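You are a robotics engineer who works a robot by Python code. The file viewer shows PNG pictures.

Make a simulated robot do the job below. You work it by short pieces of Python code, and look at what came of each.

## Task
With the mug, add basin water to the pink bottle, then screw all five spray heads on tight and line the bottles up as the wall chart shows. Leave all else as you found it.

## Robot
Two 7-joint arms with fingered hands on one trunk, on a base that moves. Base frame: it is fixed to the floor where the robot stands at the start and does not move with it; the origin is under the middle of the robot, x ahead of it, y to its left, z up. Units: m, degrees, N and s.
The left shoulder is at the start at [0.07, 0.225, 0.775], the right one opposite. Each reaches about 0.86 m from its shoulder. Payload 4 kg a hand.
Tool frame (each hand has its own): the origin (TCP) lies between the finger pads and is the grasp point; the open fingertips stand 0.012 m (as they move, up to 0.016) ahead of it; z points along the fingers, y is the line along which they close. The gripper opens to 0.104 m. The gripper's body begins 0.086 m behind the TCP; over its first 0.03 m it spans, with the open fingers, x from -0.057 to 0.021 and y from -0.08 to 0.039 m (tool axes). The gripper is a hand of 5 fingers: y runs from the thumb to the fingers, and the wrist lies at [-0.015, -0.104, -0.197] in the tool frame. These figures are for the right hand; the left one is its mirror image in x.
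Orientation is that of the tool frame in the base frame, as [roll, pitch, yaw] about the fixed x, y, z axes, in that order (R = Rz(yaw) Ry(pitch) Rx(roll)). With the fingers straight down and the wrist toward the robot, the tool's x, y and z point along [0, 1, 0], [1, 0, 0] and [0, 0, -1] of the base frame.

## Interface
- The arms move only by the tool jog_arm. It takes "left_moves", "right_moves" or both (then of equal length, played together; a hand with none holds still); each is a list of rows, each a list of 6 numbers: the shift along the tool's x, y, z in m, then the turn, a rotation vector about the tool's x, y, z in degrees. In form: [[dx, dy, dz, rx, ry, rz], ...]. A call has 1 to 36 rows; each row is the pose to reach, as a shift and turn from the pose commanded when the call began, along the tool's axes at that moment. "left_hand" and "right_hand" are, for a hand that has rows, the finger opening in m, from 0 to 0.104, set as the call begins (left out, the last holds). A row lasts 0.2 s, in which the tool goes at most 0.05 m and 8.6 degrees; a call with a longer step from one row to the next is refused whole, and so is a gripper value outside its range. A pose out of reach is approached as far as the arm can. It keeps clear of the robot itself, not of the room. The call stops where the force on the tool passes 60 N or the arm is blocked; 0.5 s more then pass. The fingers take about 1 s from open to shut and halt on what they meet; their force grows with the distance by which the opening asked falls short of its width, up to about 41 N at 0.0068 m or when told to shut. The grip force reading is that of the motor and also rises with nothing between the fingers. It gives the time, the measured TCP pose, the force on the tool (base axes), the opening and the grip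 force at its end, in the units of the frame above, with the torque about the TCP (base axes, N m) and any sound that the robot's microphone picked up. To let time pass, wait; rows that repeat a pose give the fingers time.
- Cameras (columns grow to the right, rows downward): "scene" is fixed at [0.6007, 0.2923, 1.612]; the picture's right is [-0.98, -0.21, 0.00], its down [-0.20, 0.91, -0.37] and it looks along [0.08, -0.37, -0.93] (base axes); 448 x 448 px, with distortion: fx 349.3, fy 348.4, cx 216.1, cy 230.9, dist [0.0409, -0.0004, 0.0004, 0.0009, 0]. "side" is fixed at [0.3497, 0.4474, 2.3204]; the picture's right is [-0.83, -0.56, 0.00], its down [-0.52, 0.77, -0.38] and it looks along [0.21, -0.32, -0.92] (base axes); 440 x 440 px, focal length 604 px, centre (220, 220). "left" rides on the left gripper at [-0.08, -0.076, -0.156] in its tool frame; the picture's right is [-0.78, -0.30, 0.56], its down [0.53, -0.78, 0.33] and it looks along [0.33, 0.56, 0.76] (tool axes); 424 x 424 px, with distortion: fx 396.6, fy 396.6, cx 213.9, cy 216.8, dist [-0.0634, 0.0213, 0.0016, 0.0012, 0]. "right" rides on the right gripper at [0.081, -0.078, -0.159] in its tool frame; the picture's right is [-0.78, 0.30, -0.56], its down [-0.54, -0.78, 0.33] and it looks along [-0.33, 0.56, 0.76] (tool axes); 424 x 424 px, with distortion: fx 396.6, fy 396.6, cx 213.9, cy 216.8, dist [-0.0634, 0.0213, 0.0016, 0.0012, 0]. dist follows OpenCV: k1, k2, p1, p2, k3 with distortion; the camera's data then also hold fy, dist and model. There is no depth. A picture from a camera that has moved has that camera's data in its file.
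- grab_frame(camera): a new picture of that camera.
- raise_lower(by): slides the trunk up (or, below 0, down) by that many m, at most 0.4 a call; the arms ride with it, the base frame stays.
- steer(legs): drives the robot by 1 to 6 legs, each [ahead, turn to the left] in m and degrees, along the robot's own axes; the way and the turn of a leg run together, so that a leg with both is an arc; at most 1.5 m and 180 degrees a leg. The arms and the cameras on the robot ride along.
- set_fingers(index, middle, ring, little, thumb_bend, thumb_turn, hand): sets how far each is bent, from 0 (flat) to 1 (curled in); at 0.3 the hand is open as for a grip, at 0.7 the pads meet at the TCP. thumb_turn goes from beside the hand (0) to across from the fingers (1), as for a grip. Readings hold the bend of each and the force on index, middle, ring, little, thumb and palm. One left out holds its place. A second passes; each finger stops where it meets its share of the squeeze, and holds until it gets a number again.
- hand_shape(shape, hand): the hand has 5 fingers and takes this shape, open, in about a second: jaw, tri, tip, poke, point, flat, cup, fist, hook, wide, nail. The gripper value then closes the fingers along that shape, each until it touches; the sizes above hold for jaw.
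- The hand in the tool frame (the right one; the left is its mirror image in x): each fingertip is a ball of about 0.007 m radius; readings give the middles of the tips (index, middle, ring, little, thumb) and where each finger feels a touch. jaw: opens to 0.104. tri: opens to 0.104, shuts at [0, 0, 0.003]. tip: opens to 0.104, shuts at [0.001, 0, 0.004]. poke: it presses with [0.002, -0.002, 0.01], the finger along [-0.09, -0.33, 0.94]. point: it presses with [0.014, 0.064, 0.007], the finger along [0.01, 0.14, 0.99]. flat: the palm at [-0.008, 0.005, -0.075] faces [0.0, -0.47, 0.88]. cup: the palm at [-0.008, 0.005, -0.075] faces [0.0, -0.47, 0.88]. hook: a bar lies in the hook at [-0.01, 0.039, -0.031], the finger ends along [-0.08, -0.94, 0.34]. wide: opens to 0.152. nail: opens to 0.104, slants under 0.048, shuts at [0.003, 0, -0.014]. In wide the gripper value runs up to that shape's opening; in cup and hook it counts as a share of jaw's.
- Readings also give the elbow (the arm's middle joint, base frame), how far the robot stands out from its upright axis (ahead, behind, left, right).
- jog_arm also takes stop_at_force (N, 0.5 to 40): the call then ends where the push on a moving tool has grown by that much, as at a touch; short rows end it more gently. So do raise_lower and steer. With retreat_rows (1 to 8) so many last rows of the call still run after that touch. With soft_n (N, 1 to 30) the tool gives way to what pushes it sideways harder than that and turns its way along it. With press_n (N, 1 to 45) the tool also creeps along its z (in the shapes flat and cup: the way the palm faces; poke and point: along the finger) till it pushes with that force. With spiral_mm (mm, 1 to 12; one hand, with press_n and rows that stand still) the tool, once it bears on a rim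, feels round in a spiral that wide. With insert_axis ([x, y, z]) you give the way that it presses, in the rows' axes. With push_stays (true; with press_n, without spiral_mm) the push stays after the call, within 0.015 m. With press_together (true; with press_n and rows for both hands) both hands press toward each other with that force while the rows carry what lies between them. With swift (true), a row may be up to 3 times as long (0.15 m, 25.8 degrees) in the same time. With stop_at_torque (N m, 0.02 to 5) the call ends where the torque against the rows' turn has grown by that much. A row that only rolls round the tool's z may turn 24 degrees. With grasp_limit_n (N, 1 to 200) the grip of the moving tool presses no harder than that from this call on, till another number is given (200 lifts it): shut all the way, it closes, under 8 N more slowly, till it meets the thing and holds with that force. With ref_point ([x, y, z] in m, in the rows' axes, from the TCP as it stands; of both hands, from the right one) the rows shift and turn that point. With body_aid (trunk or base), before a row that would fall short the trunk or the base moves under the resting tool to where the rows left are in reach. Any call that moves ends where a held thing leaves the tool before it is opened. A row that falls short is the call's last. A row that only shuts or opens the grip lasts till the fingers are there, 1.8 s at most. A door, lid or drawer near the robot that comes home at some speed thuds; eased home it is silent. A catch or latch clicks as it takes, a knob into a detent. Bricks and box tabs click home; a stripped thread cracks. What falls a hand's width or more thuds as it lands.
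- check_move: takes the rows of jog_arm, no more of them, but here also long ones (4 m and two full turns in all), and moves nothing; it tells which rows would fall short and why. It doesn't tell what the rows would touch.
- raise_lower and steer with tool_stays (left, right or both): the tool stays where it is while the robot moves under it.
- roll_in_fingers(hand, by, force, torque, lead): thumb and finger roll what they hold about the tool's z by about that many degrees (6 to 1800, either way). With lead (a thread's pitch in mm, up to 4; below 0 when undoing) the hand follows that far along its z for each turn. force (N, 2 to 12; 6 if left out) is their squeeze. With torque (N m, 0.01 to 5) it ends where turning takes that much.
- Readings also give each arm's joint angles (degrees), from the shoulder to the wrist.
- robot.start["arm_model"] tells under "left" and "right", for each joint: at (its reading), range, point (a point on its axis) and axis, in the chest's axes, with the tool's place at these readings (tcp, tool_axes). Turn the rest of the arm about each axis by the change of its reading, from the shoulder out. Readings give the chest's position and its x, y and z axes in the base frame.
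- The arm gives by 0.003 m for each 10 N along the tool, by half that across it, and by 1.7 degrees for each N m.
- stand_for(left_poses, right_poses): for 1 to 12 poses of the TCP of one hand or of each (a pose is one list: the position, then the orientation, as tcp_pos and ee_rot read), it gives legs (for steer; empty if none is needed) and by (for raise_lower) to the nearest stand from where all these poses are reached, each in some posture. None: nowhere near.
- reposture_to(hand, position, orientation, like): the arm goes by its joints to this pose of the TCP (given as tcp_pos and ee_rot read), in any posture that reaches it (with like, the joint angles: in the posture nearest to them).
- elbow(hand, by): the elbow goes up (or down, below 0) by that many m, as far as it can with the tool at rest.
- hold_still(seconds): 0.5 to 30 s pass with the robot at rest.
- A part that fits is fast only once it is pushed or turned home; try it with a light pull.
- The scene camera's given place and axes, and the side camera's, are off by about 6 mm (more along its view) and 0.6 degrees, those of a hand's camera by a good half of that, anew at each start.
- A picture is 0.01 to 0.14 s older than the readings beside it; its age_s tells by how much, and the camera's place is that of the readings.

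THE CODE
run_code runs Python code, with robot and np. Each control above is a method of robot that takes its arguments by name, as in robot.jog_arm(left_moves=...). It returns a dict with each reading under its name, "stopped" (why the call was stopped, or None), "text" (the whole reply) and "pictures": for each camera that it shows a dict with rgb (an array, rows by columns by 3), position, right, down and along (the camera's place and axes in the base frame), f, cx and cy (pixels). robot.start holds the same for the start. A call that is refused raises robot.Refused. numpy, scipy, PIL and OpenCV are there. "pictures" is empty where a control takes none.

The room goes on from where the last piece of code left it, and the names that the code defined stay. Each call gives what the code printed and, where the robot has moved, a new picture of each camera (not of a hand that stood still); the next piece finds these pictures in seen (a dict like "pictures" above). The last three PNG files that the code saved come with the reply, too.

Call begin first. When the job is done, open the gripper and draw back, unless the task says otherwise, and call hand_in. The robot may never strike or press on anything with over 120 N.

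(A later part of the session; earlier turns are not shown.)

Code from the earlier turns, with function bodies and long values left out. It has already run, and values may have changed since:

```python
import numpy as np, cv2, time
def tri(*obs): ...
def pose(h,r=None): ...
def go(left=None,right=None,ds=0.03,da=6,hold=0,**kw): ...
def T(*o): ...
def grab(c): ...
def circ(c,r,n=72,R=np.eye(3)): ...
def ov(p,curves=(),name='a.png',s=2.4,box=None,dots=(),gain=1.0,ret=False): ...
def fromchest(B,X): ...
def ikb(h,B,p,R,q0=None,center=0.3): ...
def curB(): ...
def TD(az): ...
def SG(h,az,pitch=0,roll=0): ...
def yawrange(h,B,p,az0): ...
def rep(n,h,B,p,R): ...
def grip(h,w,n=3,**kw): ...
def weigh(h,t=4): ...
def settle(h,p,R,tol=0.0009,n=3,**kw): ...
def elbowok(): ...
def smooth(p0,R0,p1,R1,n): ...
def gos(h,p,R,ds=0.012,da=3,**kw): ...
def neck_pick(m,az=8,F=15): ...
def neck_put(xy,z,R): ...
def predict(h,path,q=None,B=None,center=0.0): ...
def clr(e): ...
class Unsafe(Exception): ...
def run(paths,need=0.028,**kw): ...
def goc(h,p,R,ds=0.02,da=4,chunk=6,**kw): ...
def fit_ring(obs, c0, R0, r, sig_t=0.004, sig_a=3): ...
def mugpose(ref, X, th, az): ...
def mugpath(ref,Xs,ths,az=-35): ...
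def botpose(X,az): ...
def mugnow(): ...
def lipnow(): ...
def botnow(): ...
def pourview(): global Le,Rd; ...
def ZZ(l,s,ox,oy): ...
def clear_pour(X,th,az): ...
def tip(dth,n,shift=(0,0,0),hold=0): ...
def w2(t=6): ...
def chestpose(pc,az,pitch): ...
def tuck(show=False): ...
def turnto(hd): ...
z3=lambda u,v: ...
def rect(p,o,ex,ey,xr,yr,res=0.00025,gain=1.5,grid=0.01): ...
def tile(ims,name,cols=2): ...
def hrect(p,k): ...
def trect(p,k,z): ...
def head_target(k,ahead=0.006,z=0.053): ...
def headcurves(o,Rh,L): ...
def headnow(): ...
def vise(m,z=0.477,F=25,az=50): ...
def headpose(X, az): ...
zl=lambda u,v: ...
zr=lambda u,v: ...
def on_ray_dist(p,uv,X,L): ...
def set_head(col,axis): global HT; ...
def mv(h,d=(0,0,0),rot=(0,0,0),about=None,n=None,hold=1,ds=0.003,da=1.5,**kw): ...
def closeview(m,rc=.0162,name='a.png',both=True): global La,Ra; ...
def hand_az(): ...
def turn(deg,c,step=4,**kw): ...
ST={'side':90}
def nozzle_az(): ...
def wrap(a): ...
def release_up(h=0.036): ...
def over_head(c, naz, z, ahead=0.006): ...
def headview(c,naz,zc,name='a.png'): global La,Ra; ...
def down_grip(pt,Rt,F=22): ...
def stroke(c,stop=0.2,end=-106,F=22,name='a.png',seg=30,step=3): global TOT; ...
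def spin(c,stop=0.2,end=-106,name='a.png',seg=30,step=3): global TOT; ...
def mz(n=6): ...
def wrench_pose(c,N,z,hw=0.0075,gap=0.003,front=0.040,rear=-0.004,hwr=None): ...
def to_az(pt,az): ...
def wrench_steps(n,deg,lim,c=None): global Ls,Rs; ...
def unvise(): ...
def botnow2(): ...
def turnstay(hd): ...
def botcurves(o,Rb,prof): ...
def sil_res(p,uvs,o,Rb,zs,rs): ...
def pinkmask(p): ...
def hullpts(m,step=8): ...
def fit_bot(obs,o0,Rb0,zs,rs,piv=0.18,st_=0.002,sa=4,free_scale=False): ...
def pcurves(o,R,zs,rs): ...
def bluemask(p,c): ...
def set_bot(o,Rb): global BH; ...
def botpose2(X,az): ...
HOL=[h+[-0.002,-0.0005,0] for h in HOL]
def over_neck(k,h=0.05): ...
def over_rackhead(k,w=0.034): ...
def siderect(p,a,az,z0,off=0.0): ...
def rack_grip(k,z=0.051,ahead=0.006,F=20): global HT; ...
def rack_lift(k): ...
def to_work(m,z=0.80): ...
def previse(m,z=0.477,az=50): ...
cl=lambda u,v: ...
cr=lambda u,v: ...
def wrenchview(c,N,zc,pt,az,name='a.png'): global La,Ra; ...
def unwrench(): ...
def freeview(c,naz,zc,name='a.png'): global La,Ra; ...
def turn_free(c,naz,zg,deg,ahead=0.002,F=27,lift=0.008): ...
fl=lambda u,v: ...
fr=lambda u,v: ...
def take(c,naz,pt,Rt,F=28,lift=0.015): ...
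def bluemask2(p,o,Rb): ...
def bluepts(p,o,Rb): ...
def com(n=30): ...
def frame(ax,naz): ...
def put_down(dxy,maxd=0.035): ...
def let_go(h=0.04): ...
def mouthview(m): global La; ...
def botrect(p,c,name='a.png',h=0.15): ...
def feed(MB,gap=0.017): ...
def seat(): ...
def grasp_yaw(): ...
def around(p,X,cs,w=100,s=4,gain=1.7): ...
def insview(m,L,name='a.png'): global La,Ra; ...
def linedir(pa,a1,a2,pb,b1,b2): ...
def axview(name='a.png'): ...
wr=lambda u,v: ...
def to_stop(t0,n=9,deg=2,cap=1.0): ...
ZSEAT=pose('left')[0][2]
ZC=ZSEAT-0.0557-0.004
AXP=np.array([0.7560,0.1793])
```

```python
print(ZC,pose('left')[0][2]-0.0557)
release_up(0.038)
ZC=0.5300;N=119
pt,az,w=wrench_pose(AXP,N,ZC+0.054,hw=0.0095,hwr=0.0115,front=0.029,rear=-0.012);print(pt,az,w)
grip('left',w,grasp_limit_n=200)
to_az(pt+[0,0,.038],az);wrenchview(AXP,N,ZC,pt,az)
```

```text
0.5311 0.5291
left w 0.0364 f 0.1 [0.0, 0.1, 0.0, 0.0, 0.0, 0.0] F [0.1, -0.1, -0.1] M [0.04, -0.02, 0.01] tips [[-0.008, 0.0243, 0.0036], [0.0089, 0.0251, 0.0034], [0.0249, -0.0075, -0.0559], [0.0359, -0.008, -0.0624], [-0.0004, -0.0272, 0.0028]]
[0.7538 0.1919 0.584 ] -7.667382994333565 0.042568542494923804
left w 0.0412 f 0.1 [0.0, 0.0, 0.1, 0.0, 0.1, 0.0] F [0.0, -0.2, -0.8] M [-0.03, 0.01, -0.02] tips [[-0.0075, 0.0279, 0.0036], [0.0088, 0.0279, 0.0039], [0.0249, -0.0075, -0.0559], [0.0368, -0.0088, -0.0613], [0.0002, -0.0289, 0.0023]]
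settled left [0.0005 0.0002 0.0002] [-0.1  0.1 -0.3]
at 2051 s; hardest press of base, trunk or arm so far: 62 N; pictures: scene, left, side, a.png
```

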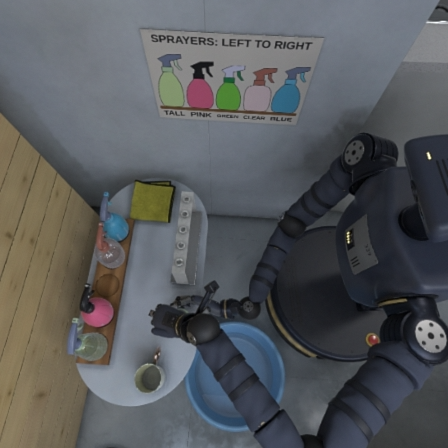

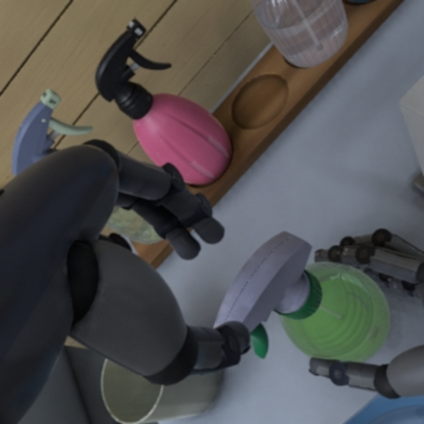

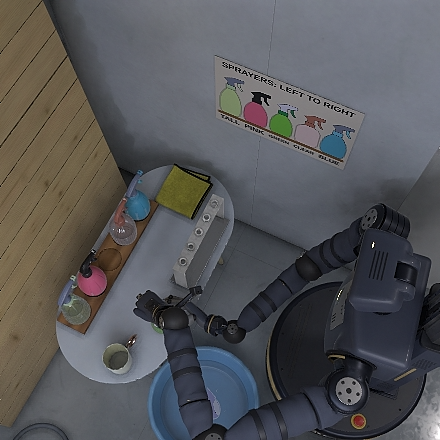

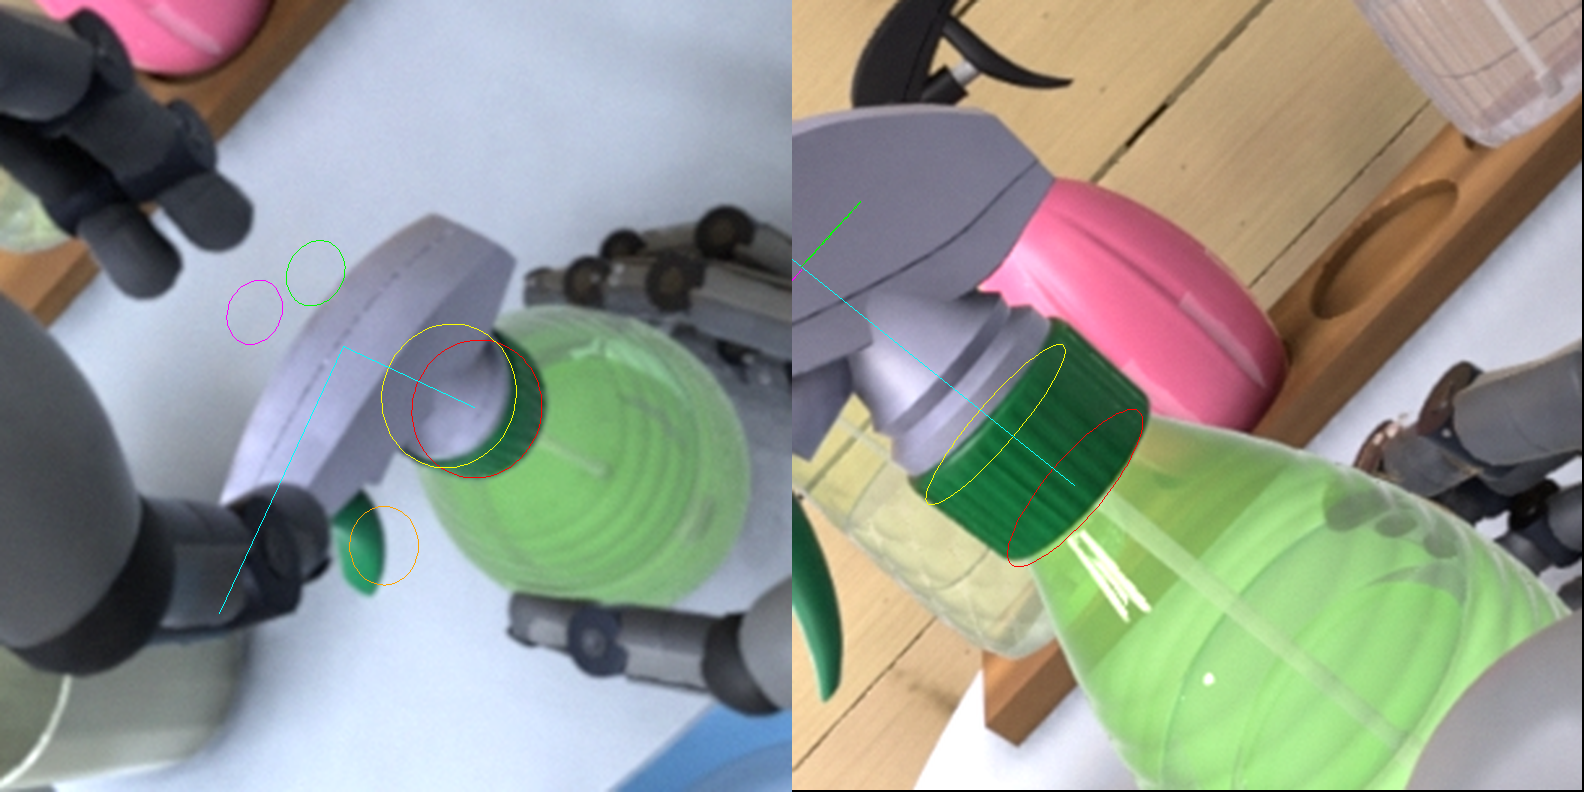

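```python
r=go(left=(pt-[0,0,0.001],TD(az)),ds=0.004,stop_at_force=2.5);print(r['stopped'],r['left_finger forces'],pose('left')[0])
assert not r['stopped']
Rs=[];Ls=[]
o=wrench_steps(9,3,0.10)
tile([ov(Ls[-1],gain=1.8,s=3,box=(140,160,404,424),ret=True),ov(Rs[-1],gain=1.5,s=2.6,box=(0,20,304,324),ret=True)],'a.png')
```

```text
None [0.0, 0.0, 0.0, 0.0, 0.0, 0.0] [0.7533 0.191  0.5839]
az -10.6 Mz [0.02 0.02] F [0.18 0.11 0.31] ff [0.0, 0.0, 0.0] []
az -13.3 Mz [0. 0.] F [ 0.45 -0.03  0.17] ff [0.1, 0.0, 0.0] []
az -16.6 Mz [-0.02  0.01] F [0.43 0.02 0.15] ff [0.1, 0.0, 0.0] []
az -19.2 Mz [-0.01  0.02] F [ 0.18  0.02 -0.35] ff [0.0, 0.0, 0.1] []
az -22.6 Mz [-0.   -0.01] F [ 0.4   0.16 -0.36] ff [0.6, 0.0, 0.1] []
az -25.1 Mz [ 0.04 -0.01] F [0.67 0.58 0.33] ff [0.8, 0.0, 0.1] []
az -28.4 Mz [ 0.05 -0.06] F [ 0.18  0.63 -0.7 ] ff [1.8, 0.0, 1.4] []
az -31.2 Mz [ 0.25 -0.21] F [ 1.35  0.22 -0.29] ff [5.3, 0.1, 4.0] []
at 2071 s; hardest press of base, trunk or arm so far: 62 N; pictures: scene, left, side, a.png
```

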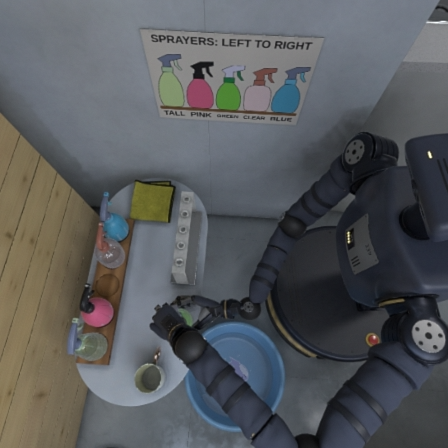

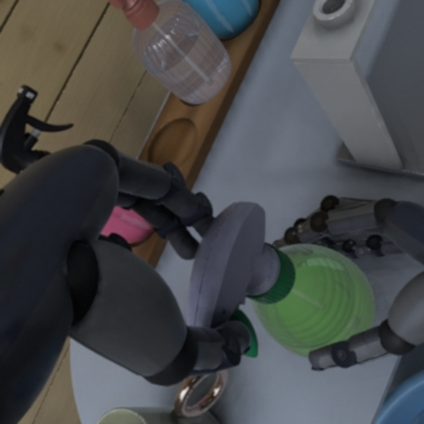

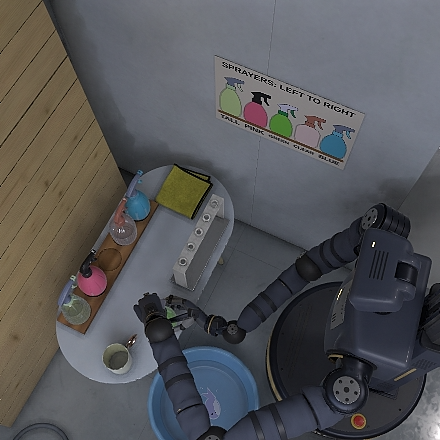

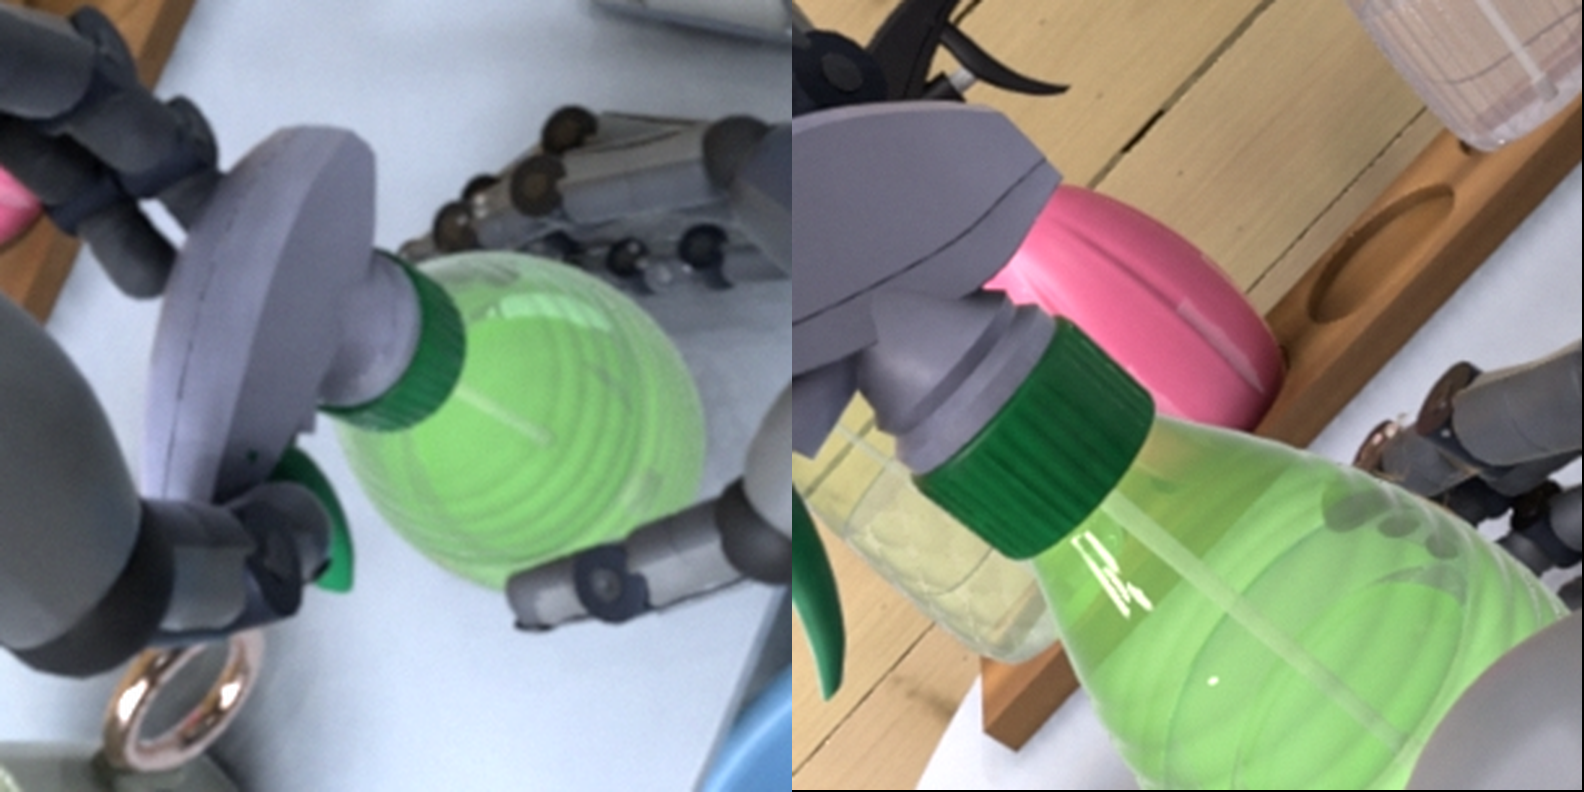

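```python
o=wrench_steps(6,3,0.55,AXP);t0=(o[-1][0]-o[-1][1])/2
tile([ov(Ls[-1],gain=1.8,s=3,box=(140,160,404,424),ret=True),ov(Rs[-1],gain=1.5,s=2.6,box=(0,20,304,324),ret=True)],'a.png');print(t0)
```

```text
az -34.0 Mz [ 0.29 -0.24] F [0.89 0.5  0.67] ff [5.5, 0.0, 4.2] []
az -36.8 Mz [ 0.32 -0.32] F [0.66 0.53 1.04] ff [7.1, 0.1, 5.7] []
az -40.1 Mz [ 0.32 -0.32] F [0.12 0.51 0.08] ff [6.5, 0.1, 5.7] []
az -42.9 Mz [ 0.41 -0.34] F [ 0.82 -0.11  0.13] ff [7.7, 0.1, 6.7] []
az -45.9 Mz [ 0.43 -0.4 ] F [ 0.55  0.47 -0.17] ff [8.3, 0.0, 7.6] []
az -48.7 Mz [ 0.42 -0.41] F [ 1.06  0.42 -0.24] ff [8.1, 0.0, 6.8] []
0.4166666666666667
at 2084 s; hardest press of base, trunk or arm so far: 62 N; pictures: scene, left, side, a.png
```

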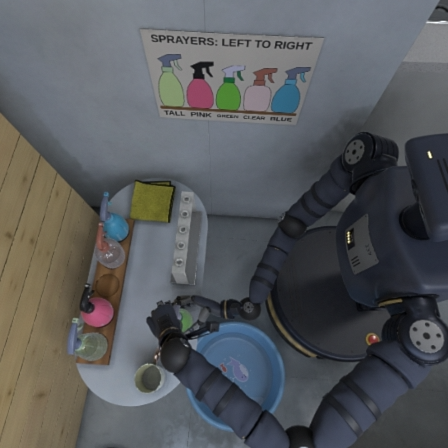

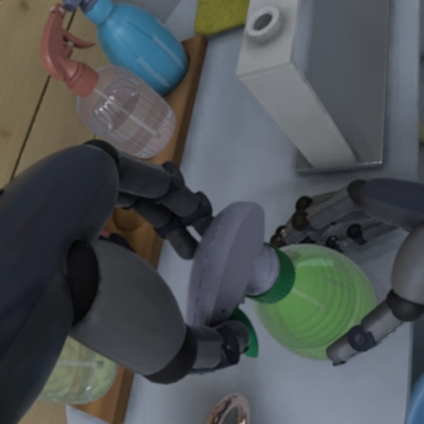

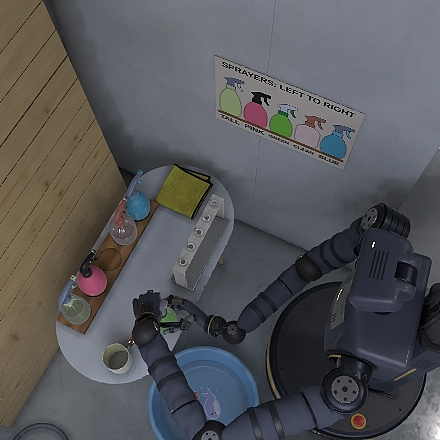

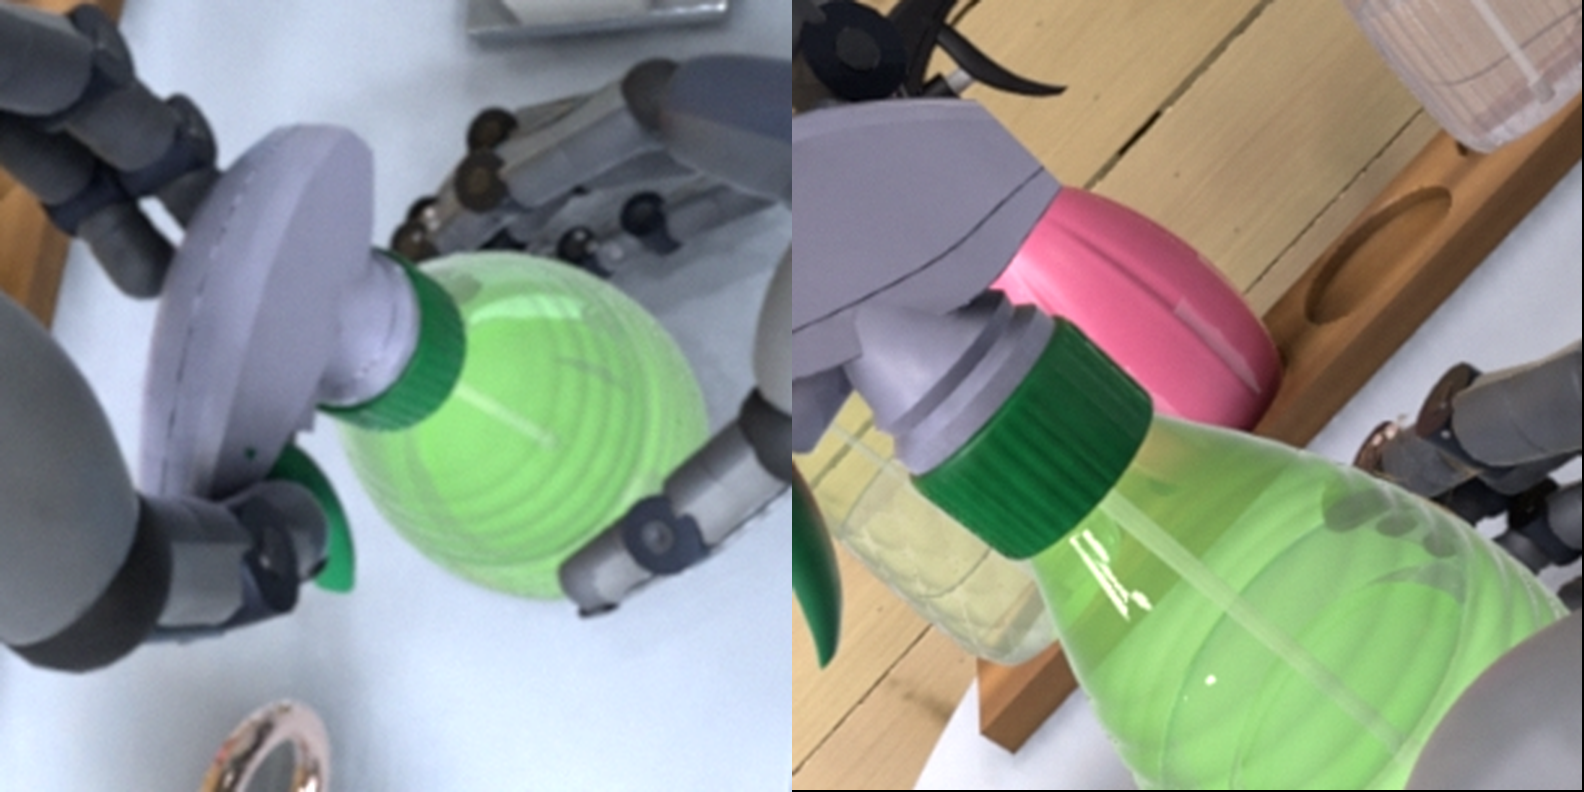

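```python
ok=to_stop(t0)
tile([ov(Ls[-1],gain=1.8,s=3,box=(140,160,404,424),ret=True),ov(Rs[-1],gain=1.5,s=2.6,box=(0,20,304,324),ret=True)],'a.png');print(ok)
```

```text
az -50.6 Mz [ 0.5  -0.47] F [ 1.65 -0.69 -0.14] ff [9.7, 0.0, 8.5] []
az -52.2 Mz [ 0.67 -0.65] F [ 0.58 -0.17 -1.07] ff [12.6, 0.0, 11.7] []
stop reached 0.485 0.6583333333333333
True
at 2089 s; hardest press of base, trunk or arm so far: 62 N; pictures: scene, left, side, a.png
```

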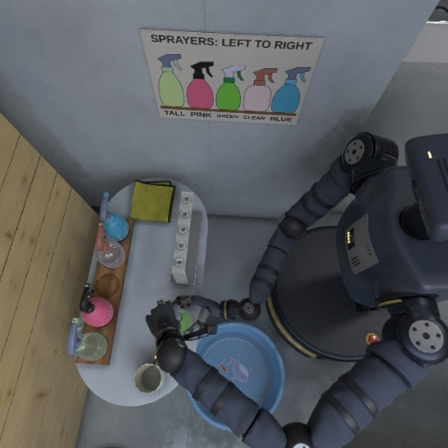

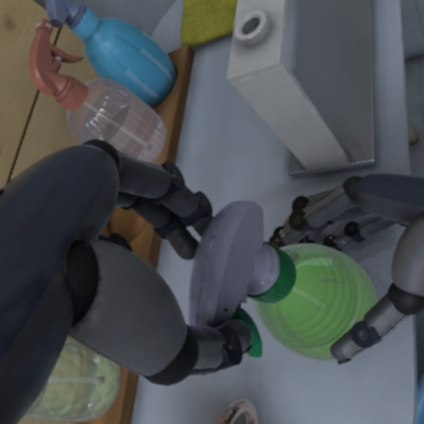

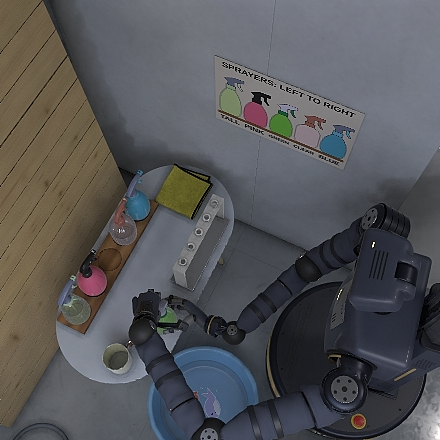

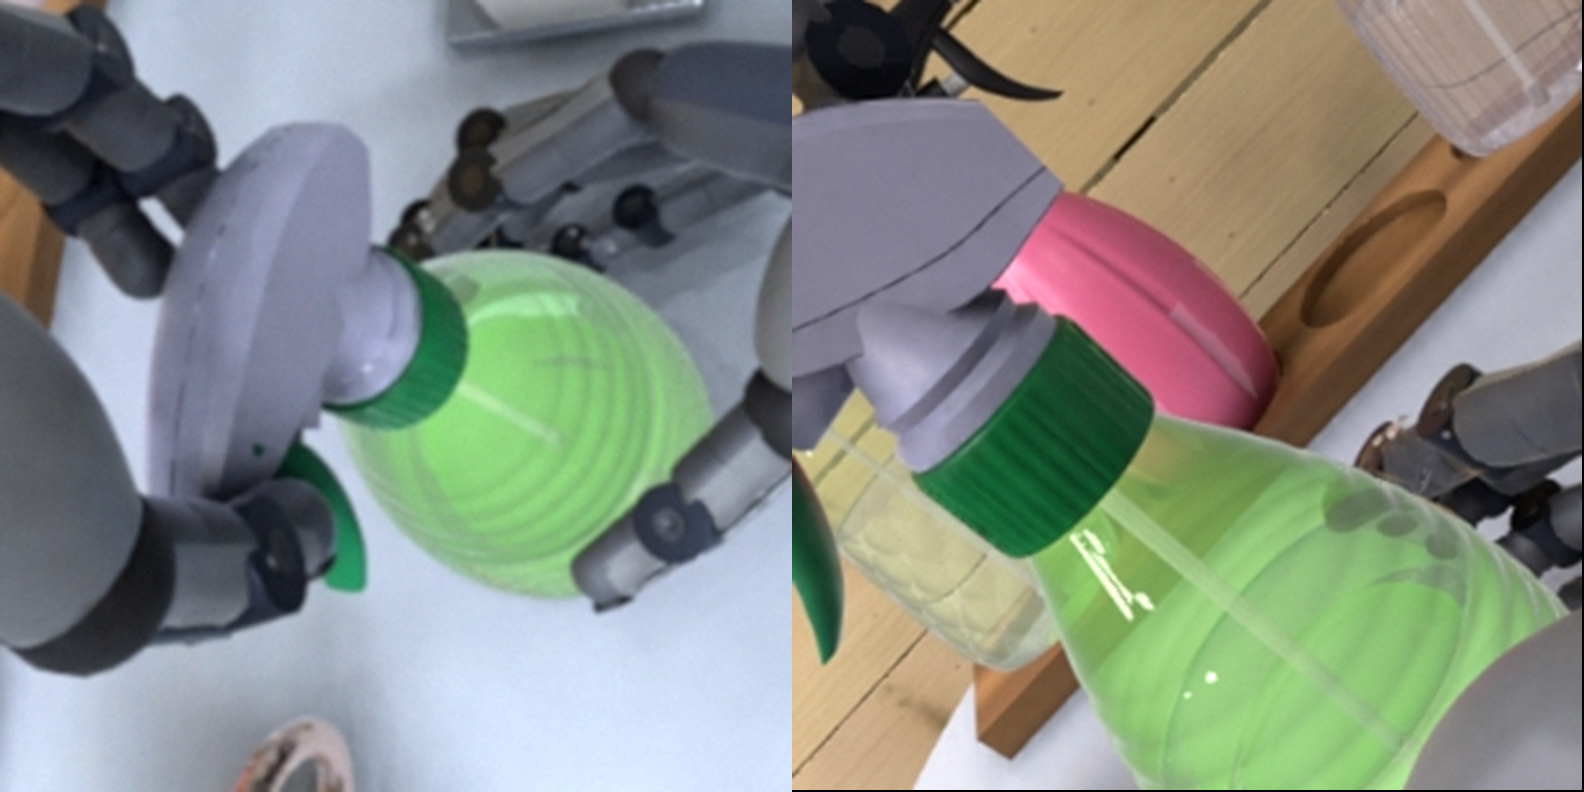

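```python
unwrench();unvise();tuck()
grip('left',0.038,n=2)
pt,Rt=over_head(AXP,99,ZC+0.054+0.036,ahead=0.002)
freeview(AXP,99,ZC)
```

```text
-40.40069813311853 [0.7, 0.0, 0.0, 0.0, 1.8, 0.0]
-37.69895280298058 [0.1, 0.0, 0.0, 0.0, 0.4, 0.0]
-34.59895280298057 [0.0, 0.0, 0.0, 0.0, 0.0, 0.0]
left p [0.7607 0.1927 0.6201] rot [-179.8, -0.3, 55.4] F [0.2, 0.4, -0.7] M [-0.01, 0.0, 0.03] w 0.0419 ff [0.0, 0.0, 0.0, 0.1, 0.0, 0.1] q [92.0, 43.0, -94.4, 89.7, 93.8, -50.2, -4.4] elb [0.4092, 0.4041, 0.8337]
t 2096.0 base [0.2077, -0.0993, 15.3] chest [0.2082, -0.0994, 0.8276]
right w 0.103 f 0.0 [0.0, 0.0, 0.1, 0.1, 0.0, 0.0] F [-0.4, 0.4, 0.6] M [0.01, -0.01, 0.0] tips [[0.006, 0.0569, 0.0035], [-0.0105, 0.0594, 0.0046], [-0.0271, 0.0596, 0.0], [-0.0427, 0.0569, -0.0188], [0.0009, -0.0597, 0.0023]]
right p [0.634  0.0756 0.5309] rot [179.3, -77.8, 58.6] F [0.5, -0.3, -0.6] M [0.01, 0.01, 0.02] w 0.103 ff [0.1, 0.1, 0.0, 0.1, 0.0, 0.1] q [-3.0, 6.6, -53.8, 112.6, -64.6, -55.0, 145.9] elb [0.3385, -0.3238, 0.4931]
t 2104.2 base [0.2077, -0.0993, 15.3] chest [0.2085, -0.1007, 0.8238]
right p [0.579  0.0746 0.5272] rot [175.2, -78.4, 76.4] F [0.2, 0.6, 0.5] M [-0.03, -0.02, 0.02] w 0.103 ff [0.0, 0.0, 0.0, 0.0, 0.1, 0.0] q [-23.3, -0.1, -39.0, 119.0, -54.2, -24.2, 121.5] elb [0.2218, -0.3148, 0.5147]
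t 2105.5 base [0.2077, -0.0993, 15.3] chest [0.2085, -0.1007, 0.8234]
left w 0.0376 f 0.1 [0.0, 0.0, 0.0, 0.0, 0.0, 0.1] F [-0.8, 0.1, -0.2] M [-0.02, 0.0, 0.0] tips [[-0.0088, 0.0264, 0.004], [0.0089, 0.026, 0.0041], [0.0249, -0.0075, -0.0559], [0.0368, -0.0088, -0.0613], [0.0006, -0.0259, 0.0028]]
settled left [ 0.0004  0.     -0.0007] [ 0.1 -0.1  0.4]
at 2110 s; hardest press of base, trunk or arm so far: 62 N; pictures: scene, right, left, side, a.png
```

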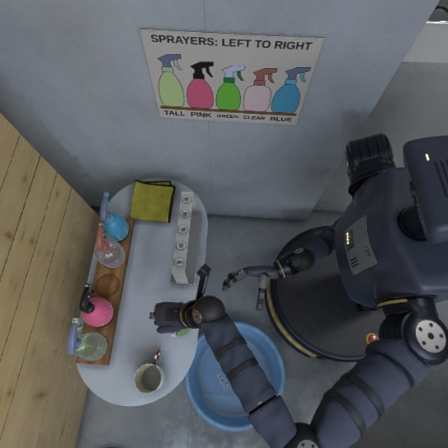

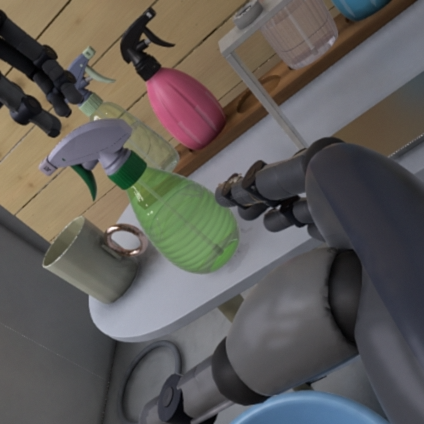

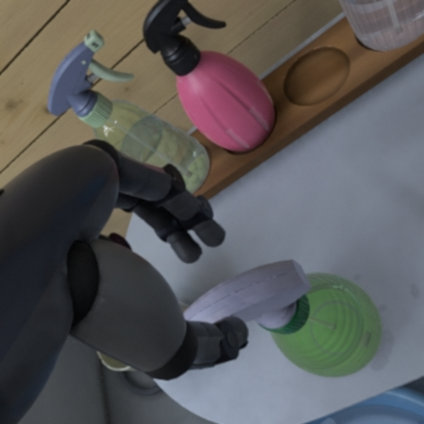

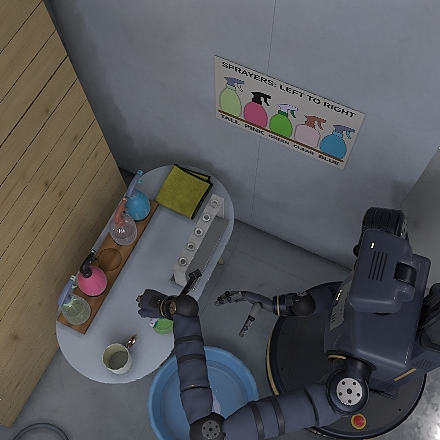

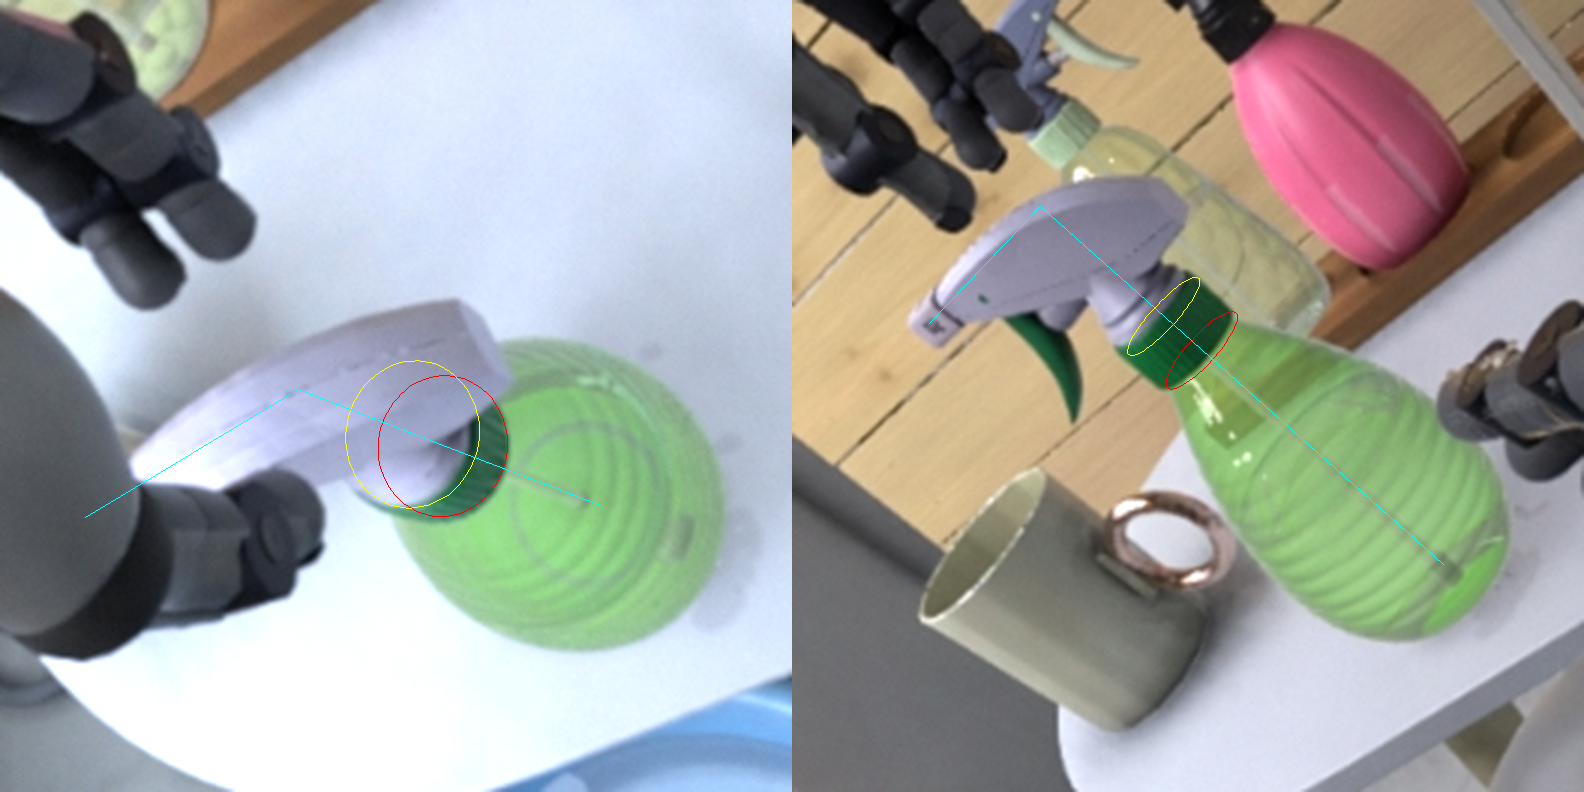

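```python
AXP=np.array([0.7555,0.1797])
naz=turn_free(AXP,99,ZC+0.052,None,ahead=0.002)
pt,Rt=over_head(AXP,naz,ZC+0.052+0.036,ahead=0.001)
freeview(AXP,naz,ZC)
```

```text
settled left [-0.0008  0.0003 -0.0005] [ 0.1  0.  -0.1]
left w 0.0118 f 27.4 [14.1, 11.6, 0.1, 0.0, 26.0, 0.0] F [0.0, 0.3, -0.3] M [0.01, 0.02, 0.02] tips [[-0.0094, 0.0137, 0.0041], [0.0104, 0.0131, 0.0029], [0.0249, -0.0067, -0.0638], [0.0359, -0.0079, -0.0674], [0.0001, -0.0139, 0.0034]]
left mean F [0.08, -0.08, -3.68] M [-0.02, -0.01, -0.04] ff [13.1, 12.0, 0.0, 0.1, 24.8, 0.1]
STOPPED: stopped in row 9 (left hand): the force on the tool changed by as much as was asked; the commanded pose now lies on the row's line, as far along as the tool got
left mean F [-0.15, 0.66, -0.97] M [0.0, -0.02, -0.04] ff [11.9, 13.0, 0.1, 0.0, 24.8, 0.0]
left p [0.7573 0.1776 0.5814] rot [179.8, 0.5, -9.9] F [0.4, -0.5, -1.5] M [0.0, -0.02, -0.04] w 0.0106 ff [11.9, 13.0, 0.1, 0.0, 24.8, 0.0] q [83.4, 23.5, -84.9, 51.7, 120.9, -87.2, -88.7] elb [0.4877, 0.3289, 0.7916]
t 2127.3 base [0.2077, -0.0993, 15.3] chest [0.2096, -0.0989, 0.824]
naz -7.93609660279884
left w 0.0362 f 0.2 [0.0, 0.0, 0.1, 0.0, 0.0, 0.1] F [0.8, -0.8, -0.1] M [-0.02, 0.02, -0.02] tips [[-0.0088, 0.0255, 0.0035], [0.0085, 0.0246, 0.0039], [0.0258, -0.0075, -0.0555], [0.0365, -0.0078, -0.0624], [0.0, -0.0264, 0.0028]]
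settled left [-0.0005  0.0008  0.0017] [ 0.2  0.1 -0.1]
at 2139 s; hardest press of base, trunk or arm so far: 62 N; pictures: scene, left, side, a.png
```

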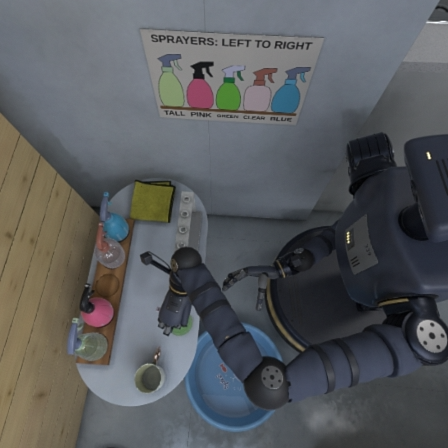

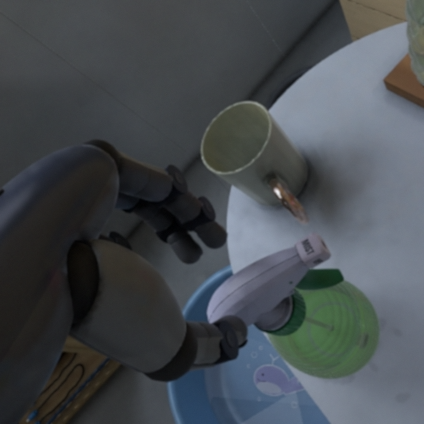

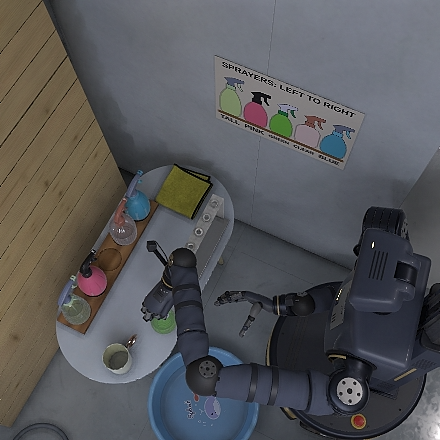

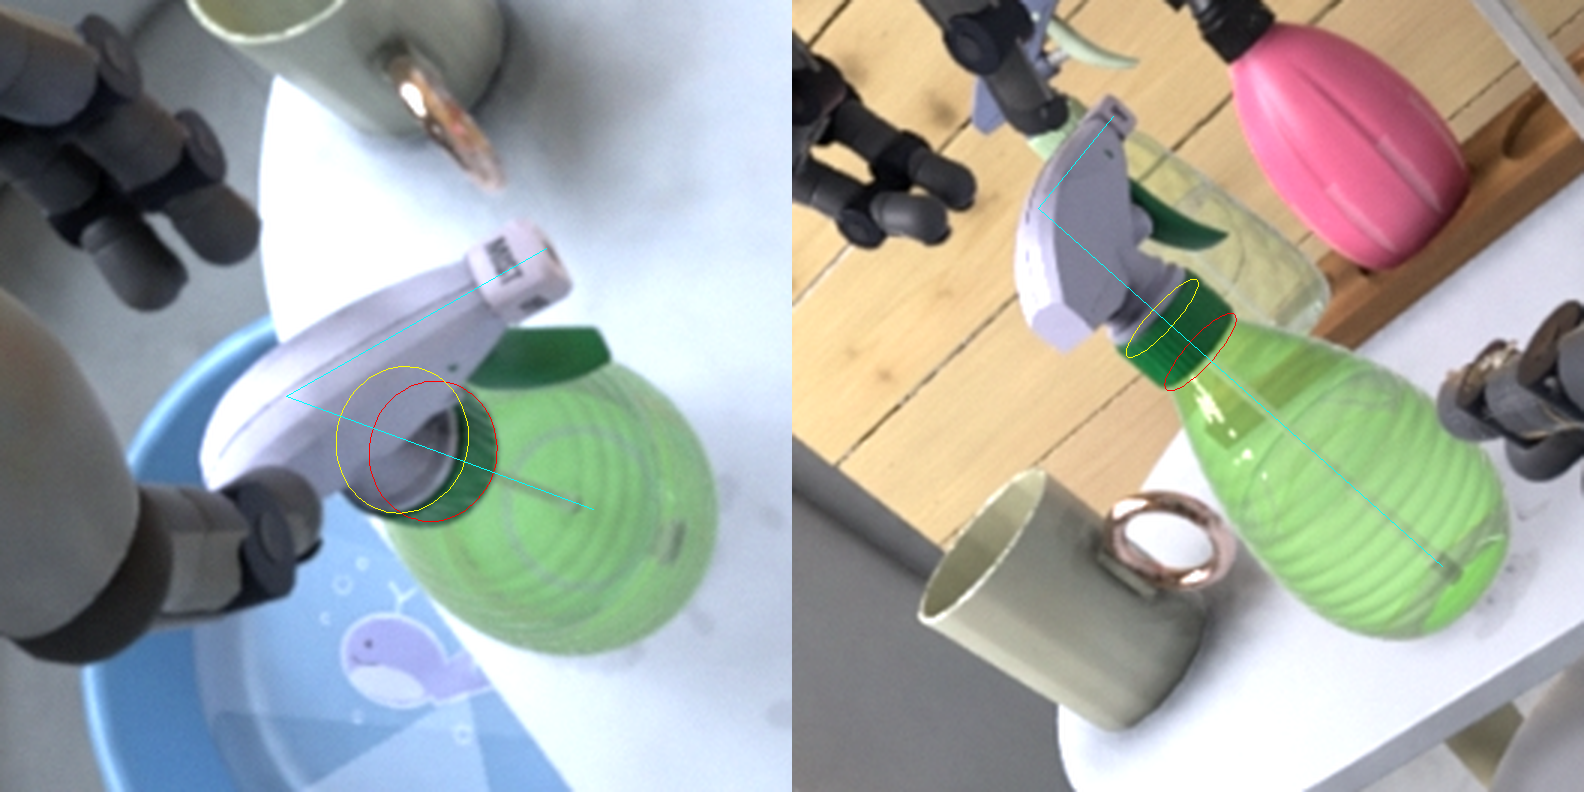

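```python
take(AXP,naz,pt,Rt)
d=com(20)
o,Rb=botnow2();print(o,Rb[:,2],nozzle_az())
La=grab('left');Ra=grab('right')
cs=[circ(o+Rb@[0,0,ZC-0.412],.0158,R=Rb),circ(o,.024,R=Rb),np.array([o,o+Rb@[0,0,.185],o+Rb@[.055,0,.18]])]
tile([ov(La,cs,gain=1.8,s=3,box=(140,160,404,424),ret=True),ov(Ra,cs,gain=1.5,s=3,box=(0,60,264,324),ret=True)],'a.png')
print(HOL)
```

```text
left w 0.0127 f 28.0 [15.8, 10.8, 0.0, 0.1, 26.8, 0.0] F [0.3, -0.4, -0.2] M [0.02, -0.02, 0.0] tips [[-0.006, 0.0124, 0.0046], [0.0132, 0.0116, 0.0032], [0.0248, -0.006, -0.0616], [0.0361, -0.0078, -0.069], [-0.0013, -0.0153, 0.0018]]
left mean F [0.06, -0.01, -3.62] M [0.02, 0.01, 0.01] ff [11.9, 12.2, 0.1, 0.0, 23.9, 0.0]
left p [0.7544 0.1784 0.5961] rot [-179.8, -0.3, 98.0] F [0.1, -0.1, -4.7] M [0.02, 0.01, 0.01] w 0.01 ff [11.9, 12.2, 0.1, 0.0, 23.9, 0.0] q [99.5, 37.3, -107.9, 101.6, 59.9, -59.0, 69.0] elb [0.4301, 0.3905, 0.8626]
t 2151.2 base [0.2077, -0.0993, 15.3] chest [0.2098, -0.0989, 0.8238]
[[-0.0092, 0.0126, 0.005], [0.0101, 0.0132, 0.004], [0.0261, -0.0049, -0.0646], [0.0373, -0.0053, -0.0709], [0.0035, -0.0154, 0.0017]]
M [-0.005  -0.0185 -0.005 ] sd [0.0053 0.0053 0.0052] F [ 0.12 -0.06 -3.54] com offset from TCP [-0.0052  0.0014]
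[0.7547 0.1823 0.4287] [-0.0025 -0.0074  1.    ] -86.14750426169097
[array([0.9999, 0.3057, 0.4281]), array([1.0139, 0.2087, 0.4281]), array([1.0289, 0.1116, 0.4281]), array([1.0423, 0.015 , 0.4281]), array([ 1.0567, -0.0829,  0.4281])]
at 2163 s; hardest press of base, trunk or arm so far: 62 N; pictures: scene, left, side, a.png
```

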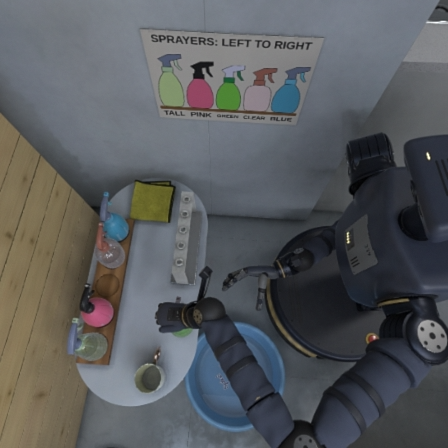

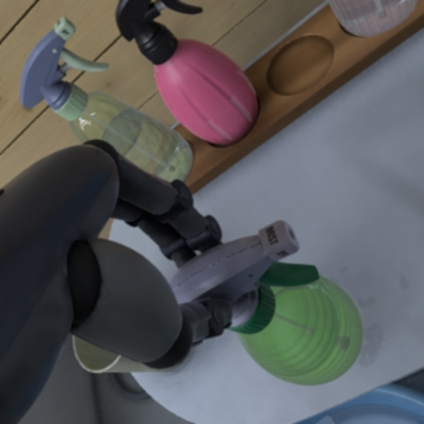

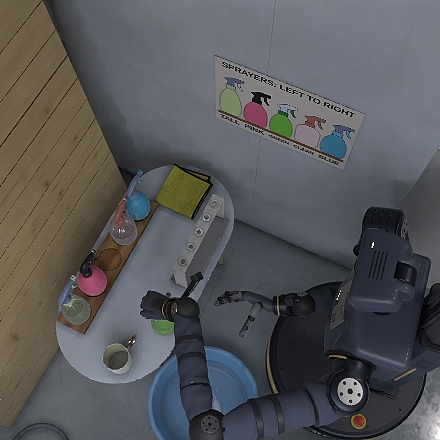

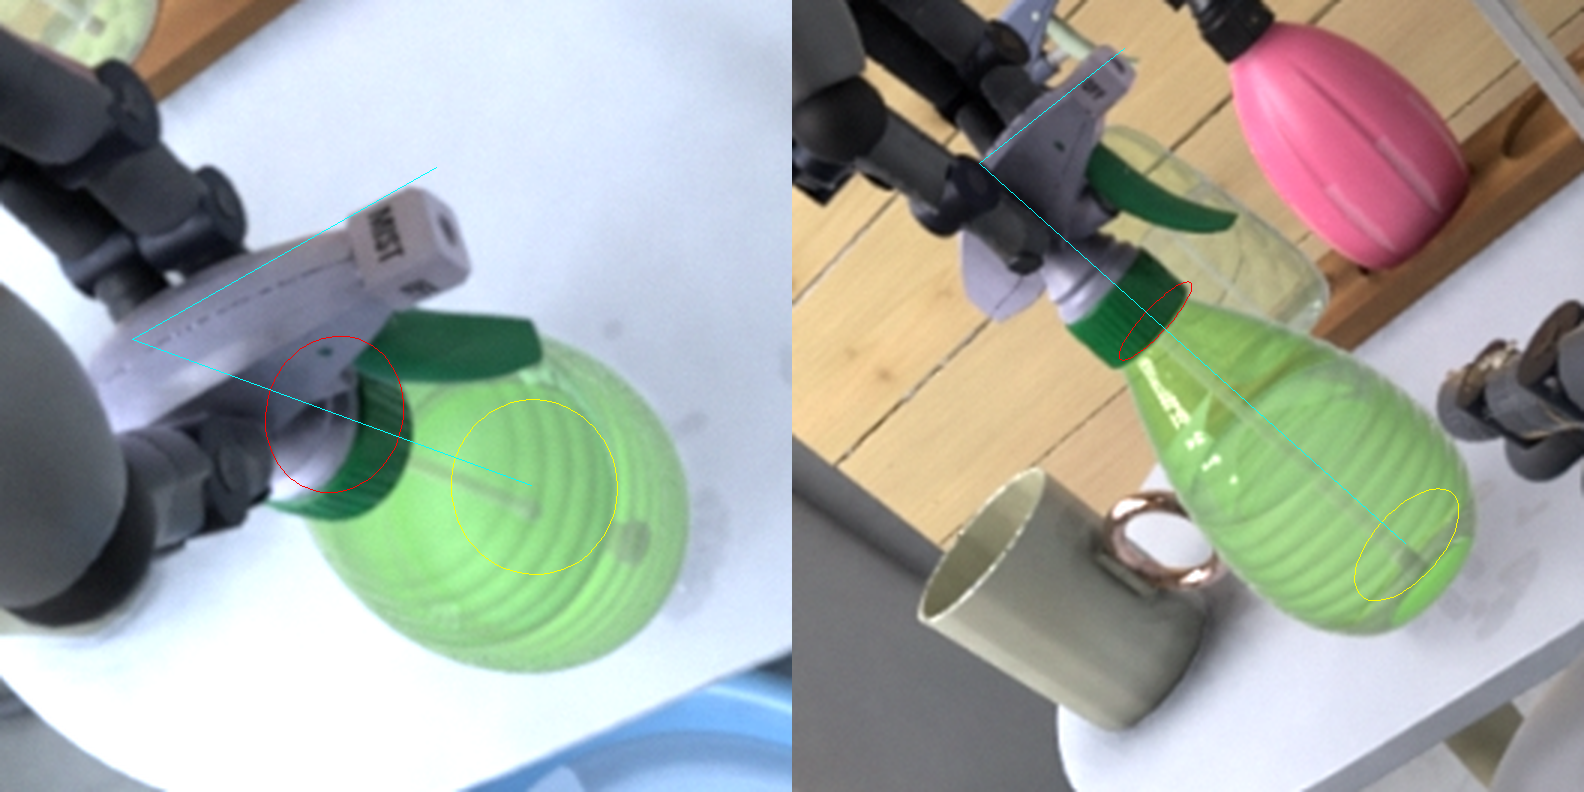

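```python
cX,e1=tri((La,fl(341,441)),(Ra,fr(1152,329)));tX,e2=tri((La,fl(534,513)),(Ra,fr(1418,567)))
ax=(cX-tX)/np.linalg.norm(cX-tX);foot=cX-ax*(ZC-0.412);print(cX,e1,tX,e2,ax,foot)
set_bot(foot,frame(ax,-86))
o,Rb=botnow2()
cs=[circ(o+Rb@[0,0,ZC-0.412],.0158,R=Rb),circ(o,.026,R=Rb),np.array([o,o+Rb@[0,0,.182],o+Rb@[.057,0,.18]]),circ(o+Rb@[0,0,0.035],.041,R=Rb)]
tile([ov(La,cs,gain=1.8,s=3,box=(140,160,404,424),ret=True),ov(Ra,cs,gain=1.5,s=3,box=(0,60,264,324),ret=True)],'a.png')
for X in ([0.90,0.10,0.44],[1.029,0.1116,0.435]):
    print(botpose2(X,12))
```

```text
[0.7483 0.1806 0.5471] [0.0003, 0.0003] [0.7498 0.185  0.4205] [0.0017, 0.0017] [-0.0119 -0.0352  0.9993] [0.7497 0.1847 0.4292]
(array([0.9066, 0.1   , 0.6068]), array([[-0.2081,  0.978 , -0.0139],
       [ 0.9777,  0.2076, -0.0315],
       [-0.0279, -0.0201, -0.9994]]))
(array([1.0356, 0.1116, 0.6018]), array([[-0.2081,  0.978 , -0.0139],
       [ 0.9777,  0.2076, -0.0315],
       [-0.0279, -0.0201, -0.9994]]))
at 2163 s; hardest press of base, trunk or arm so far: 62 N; pictures: a.png
```

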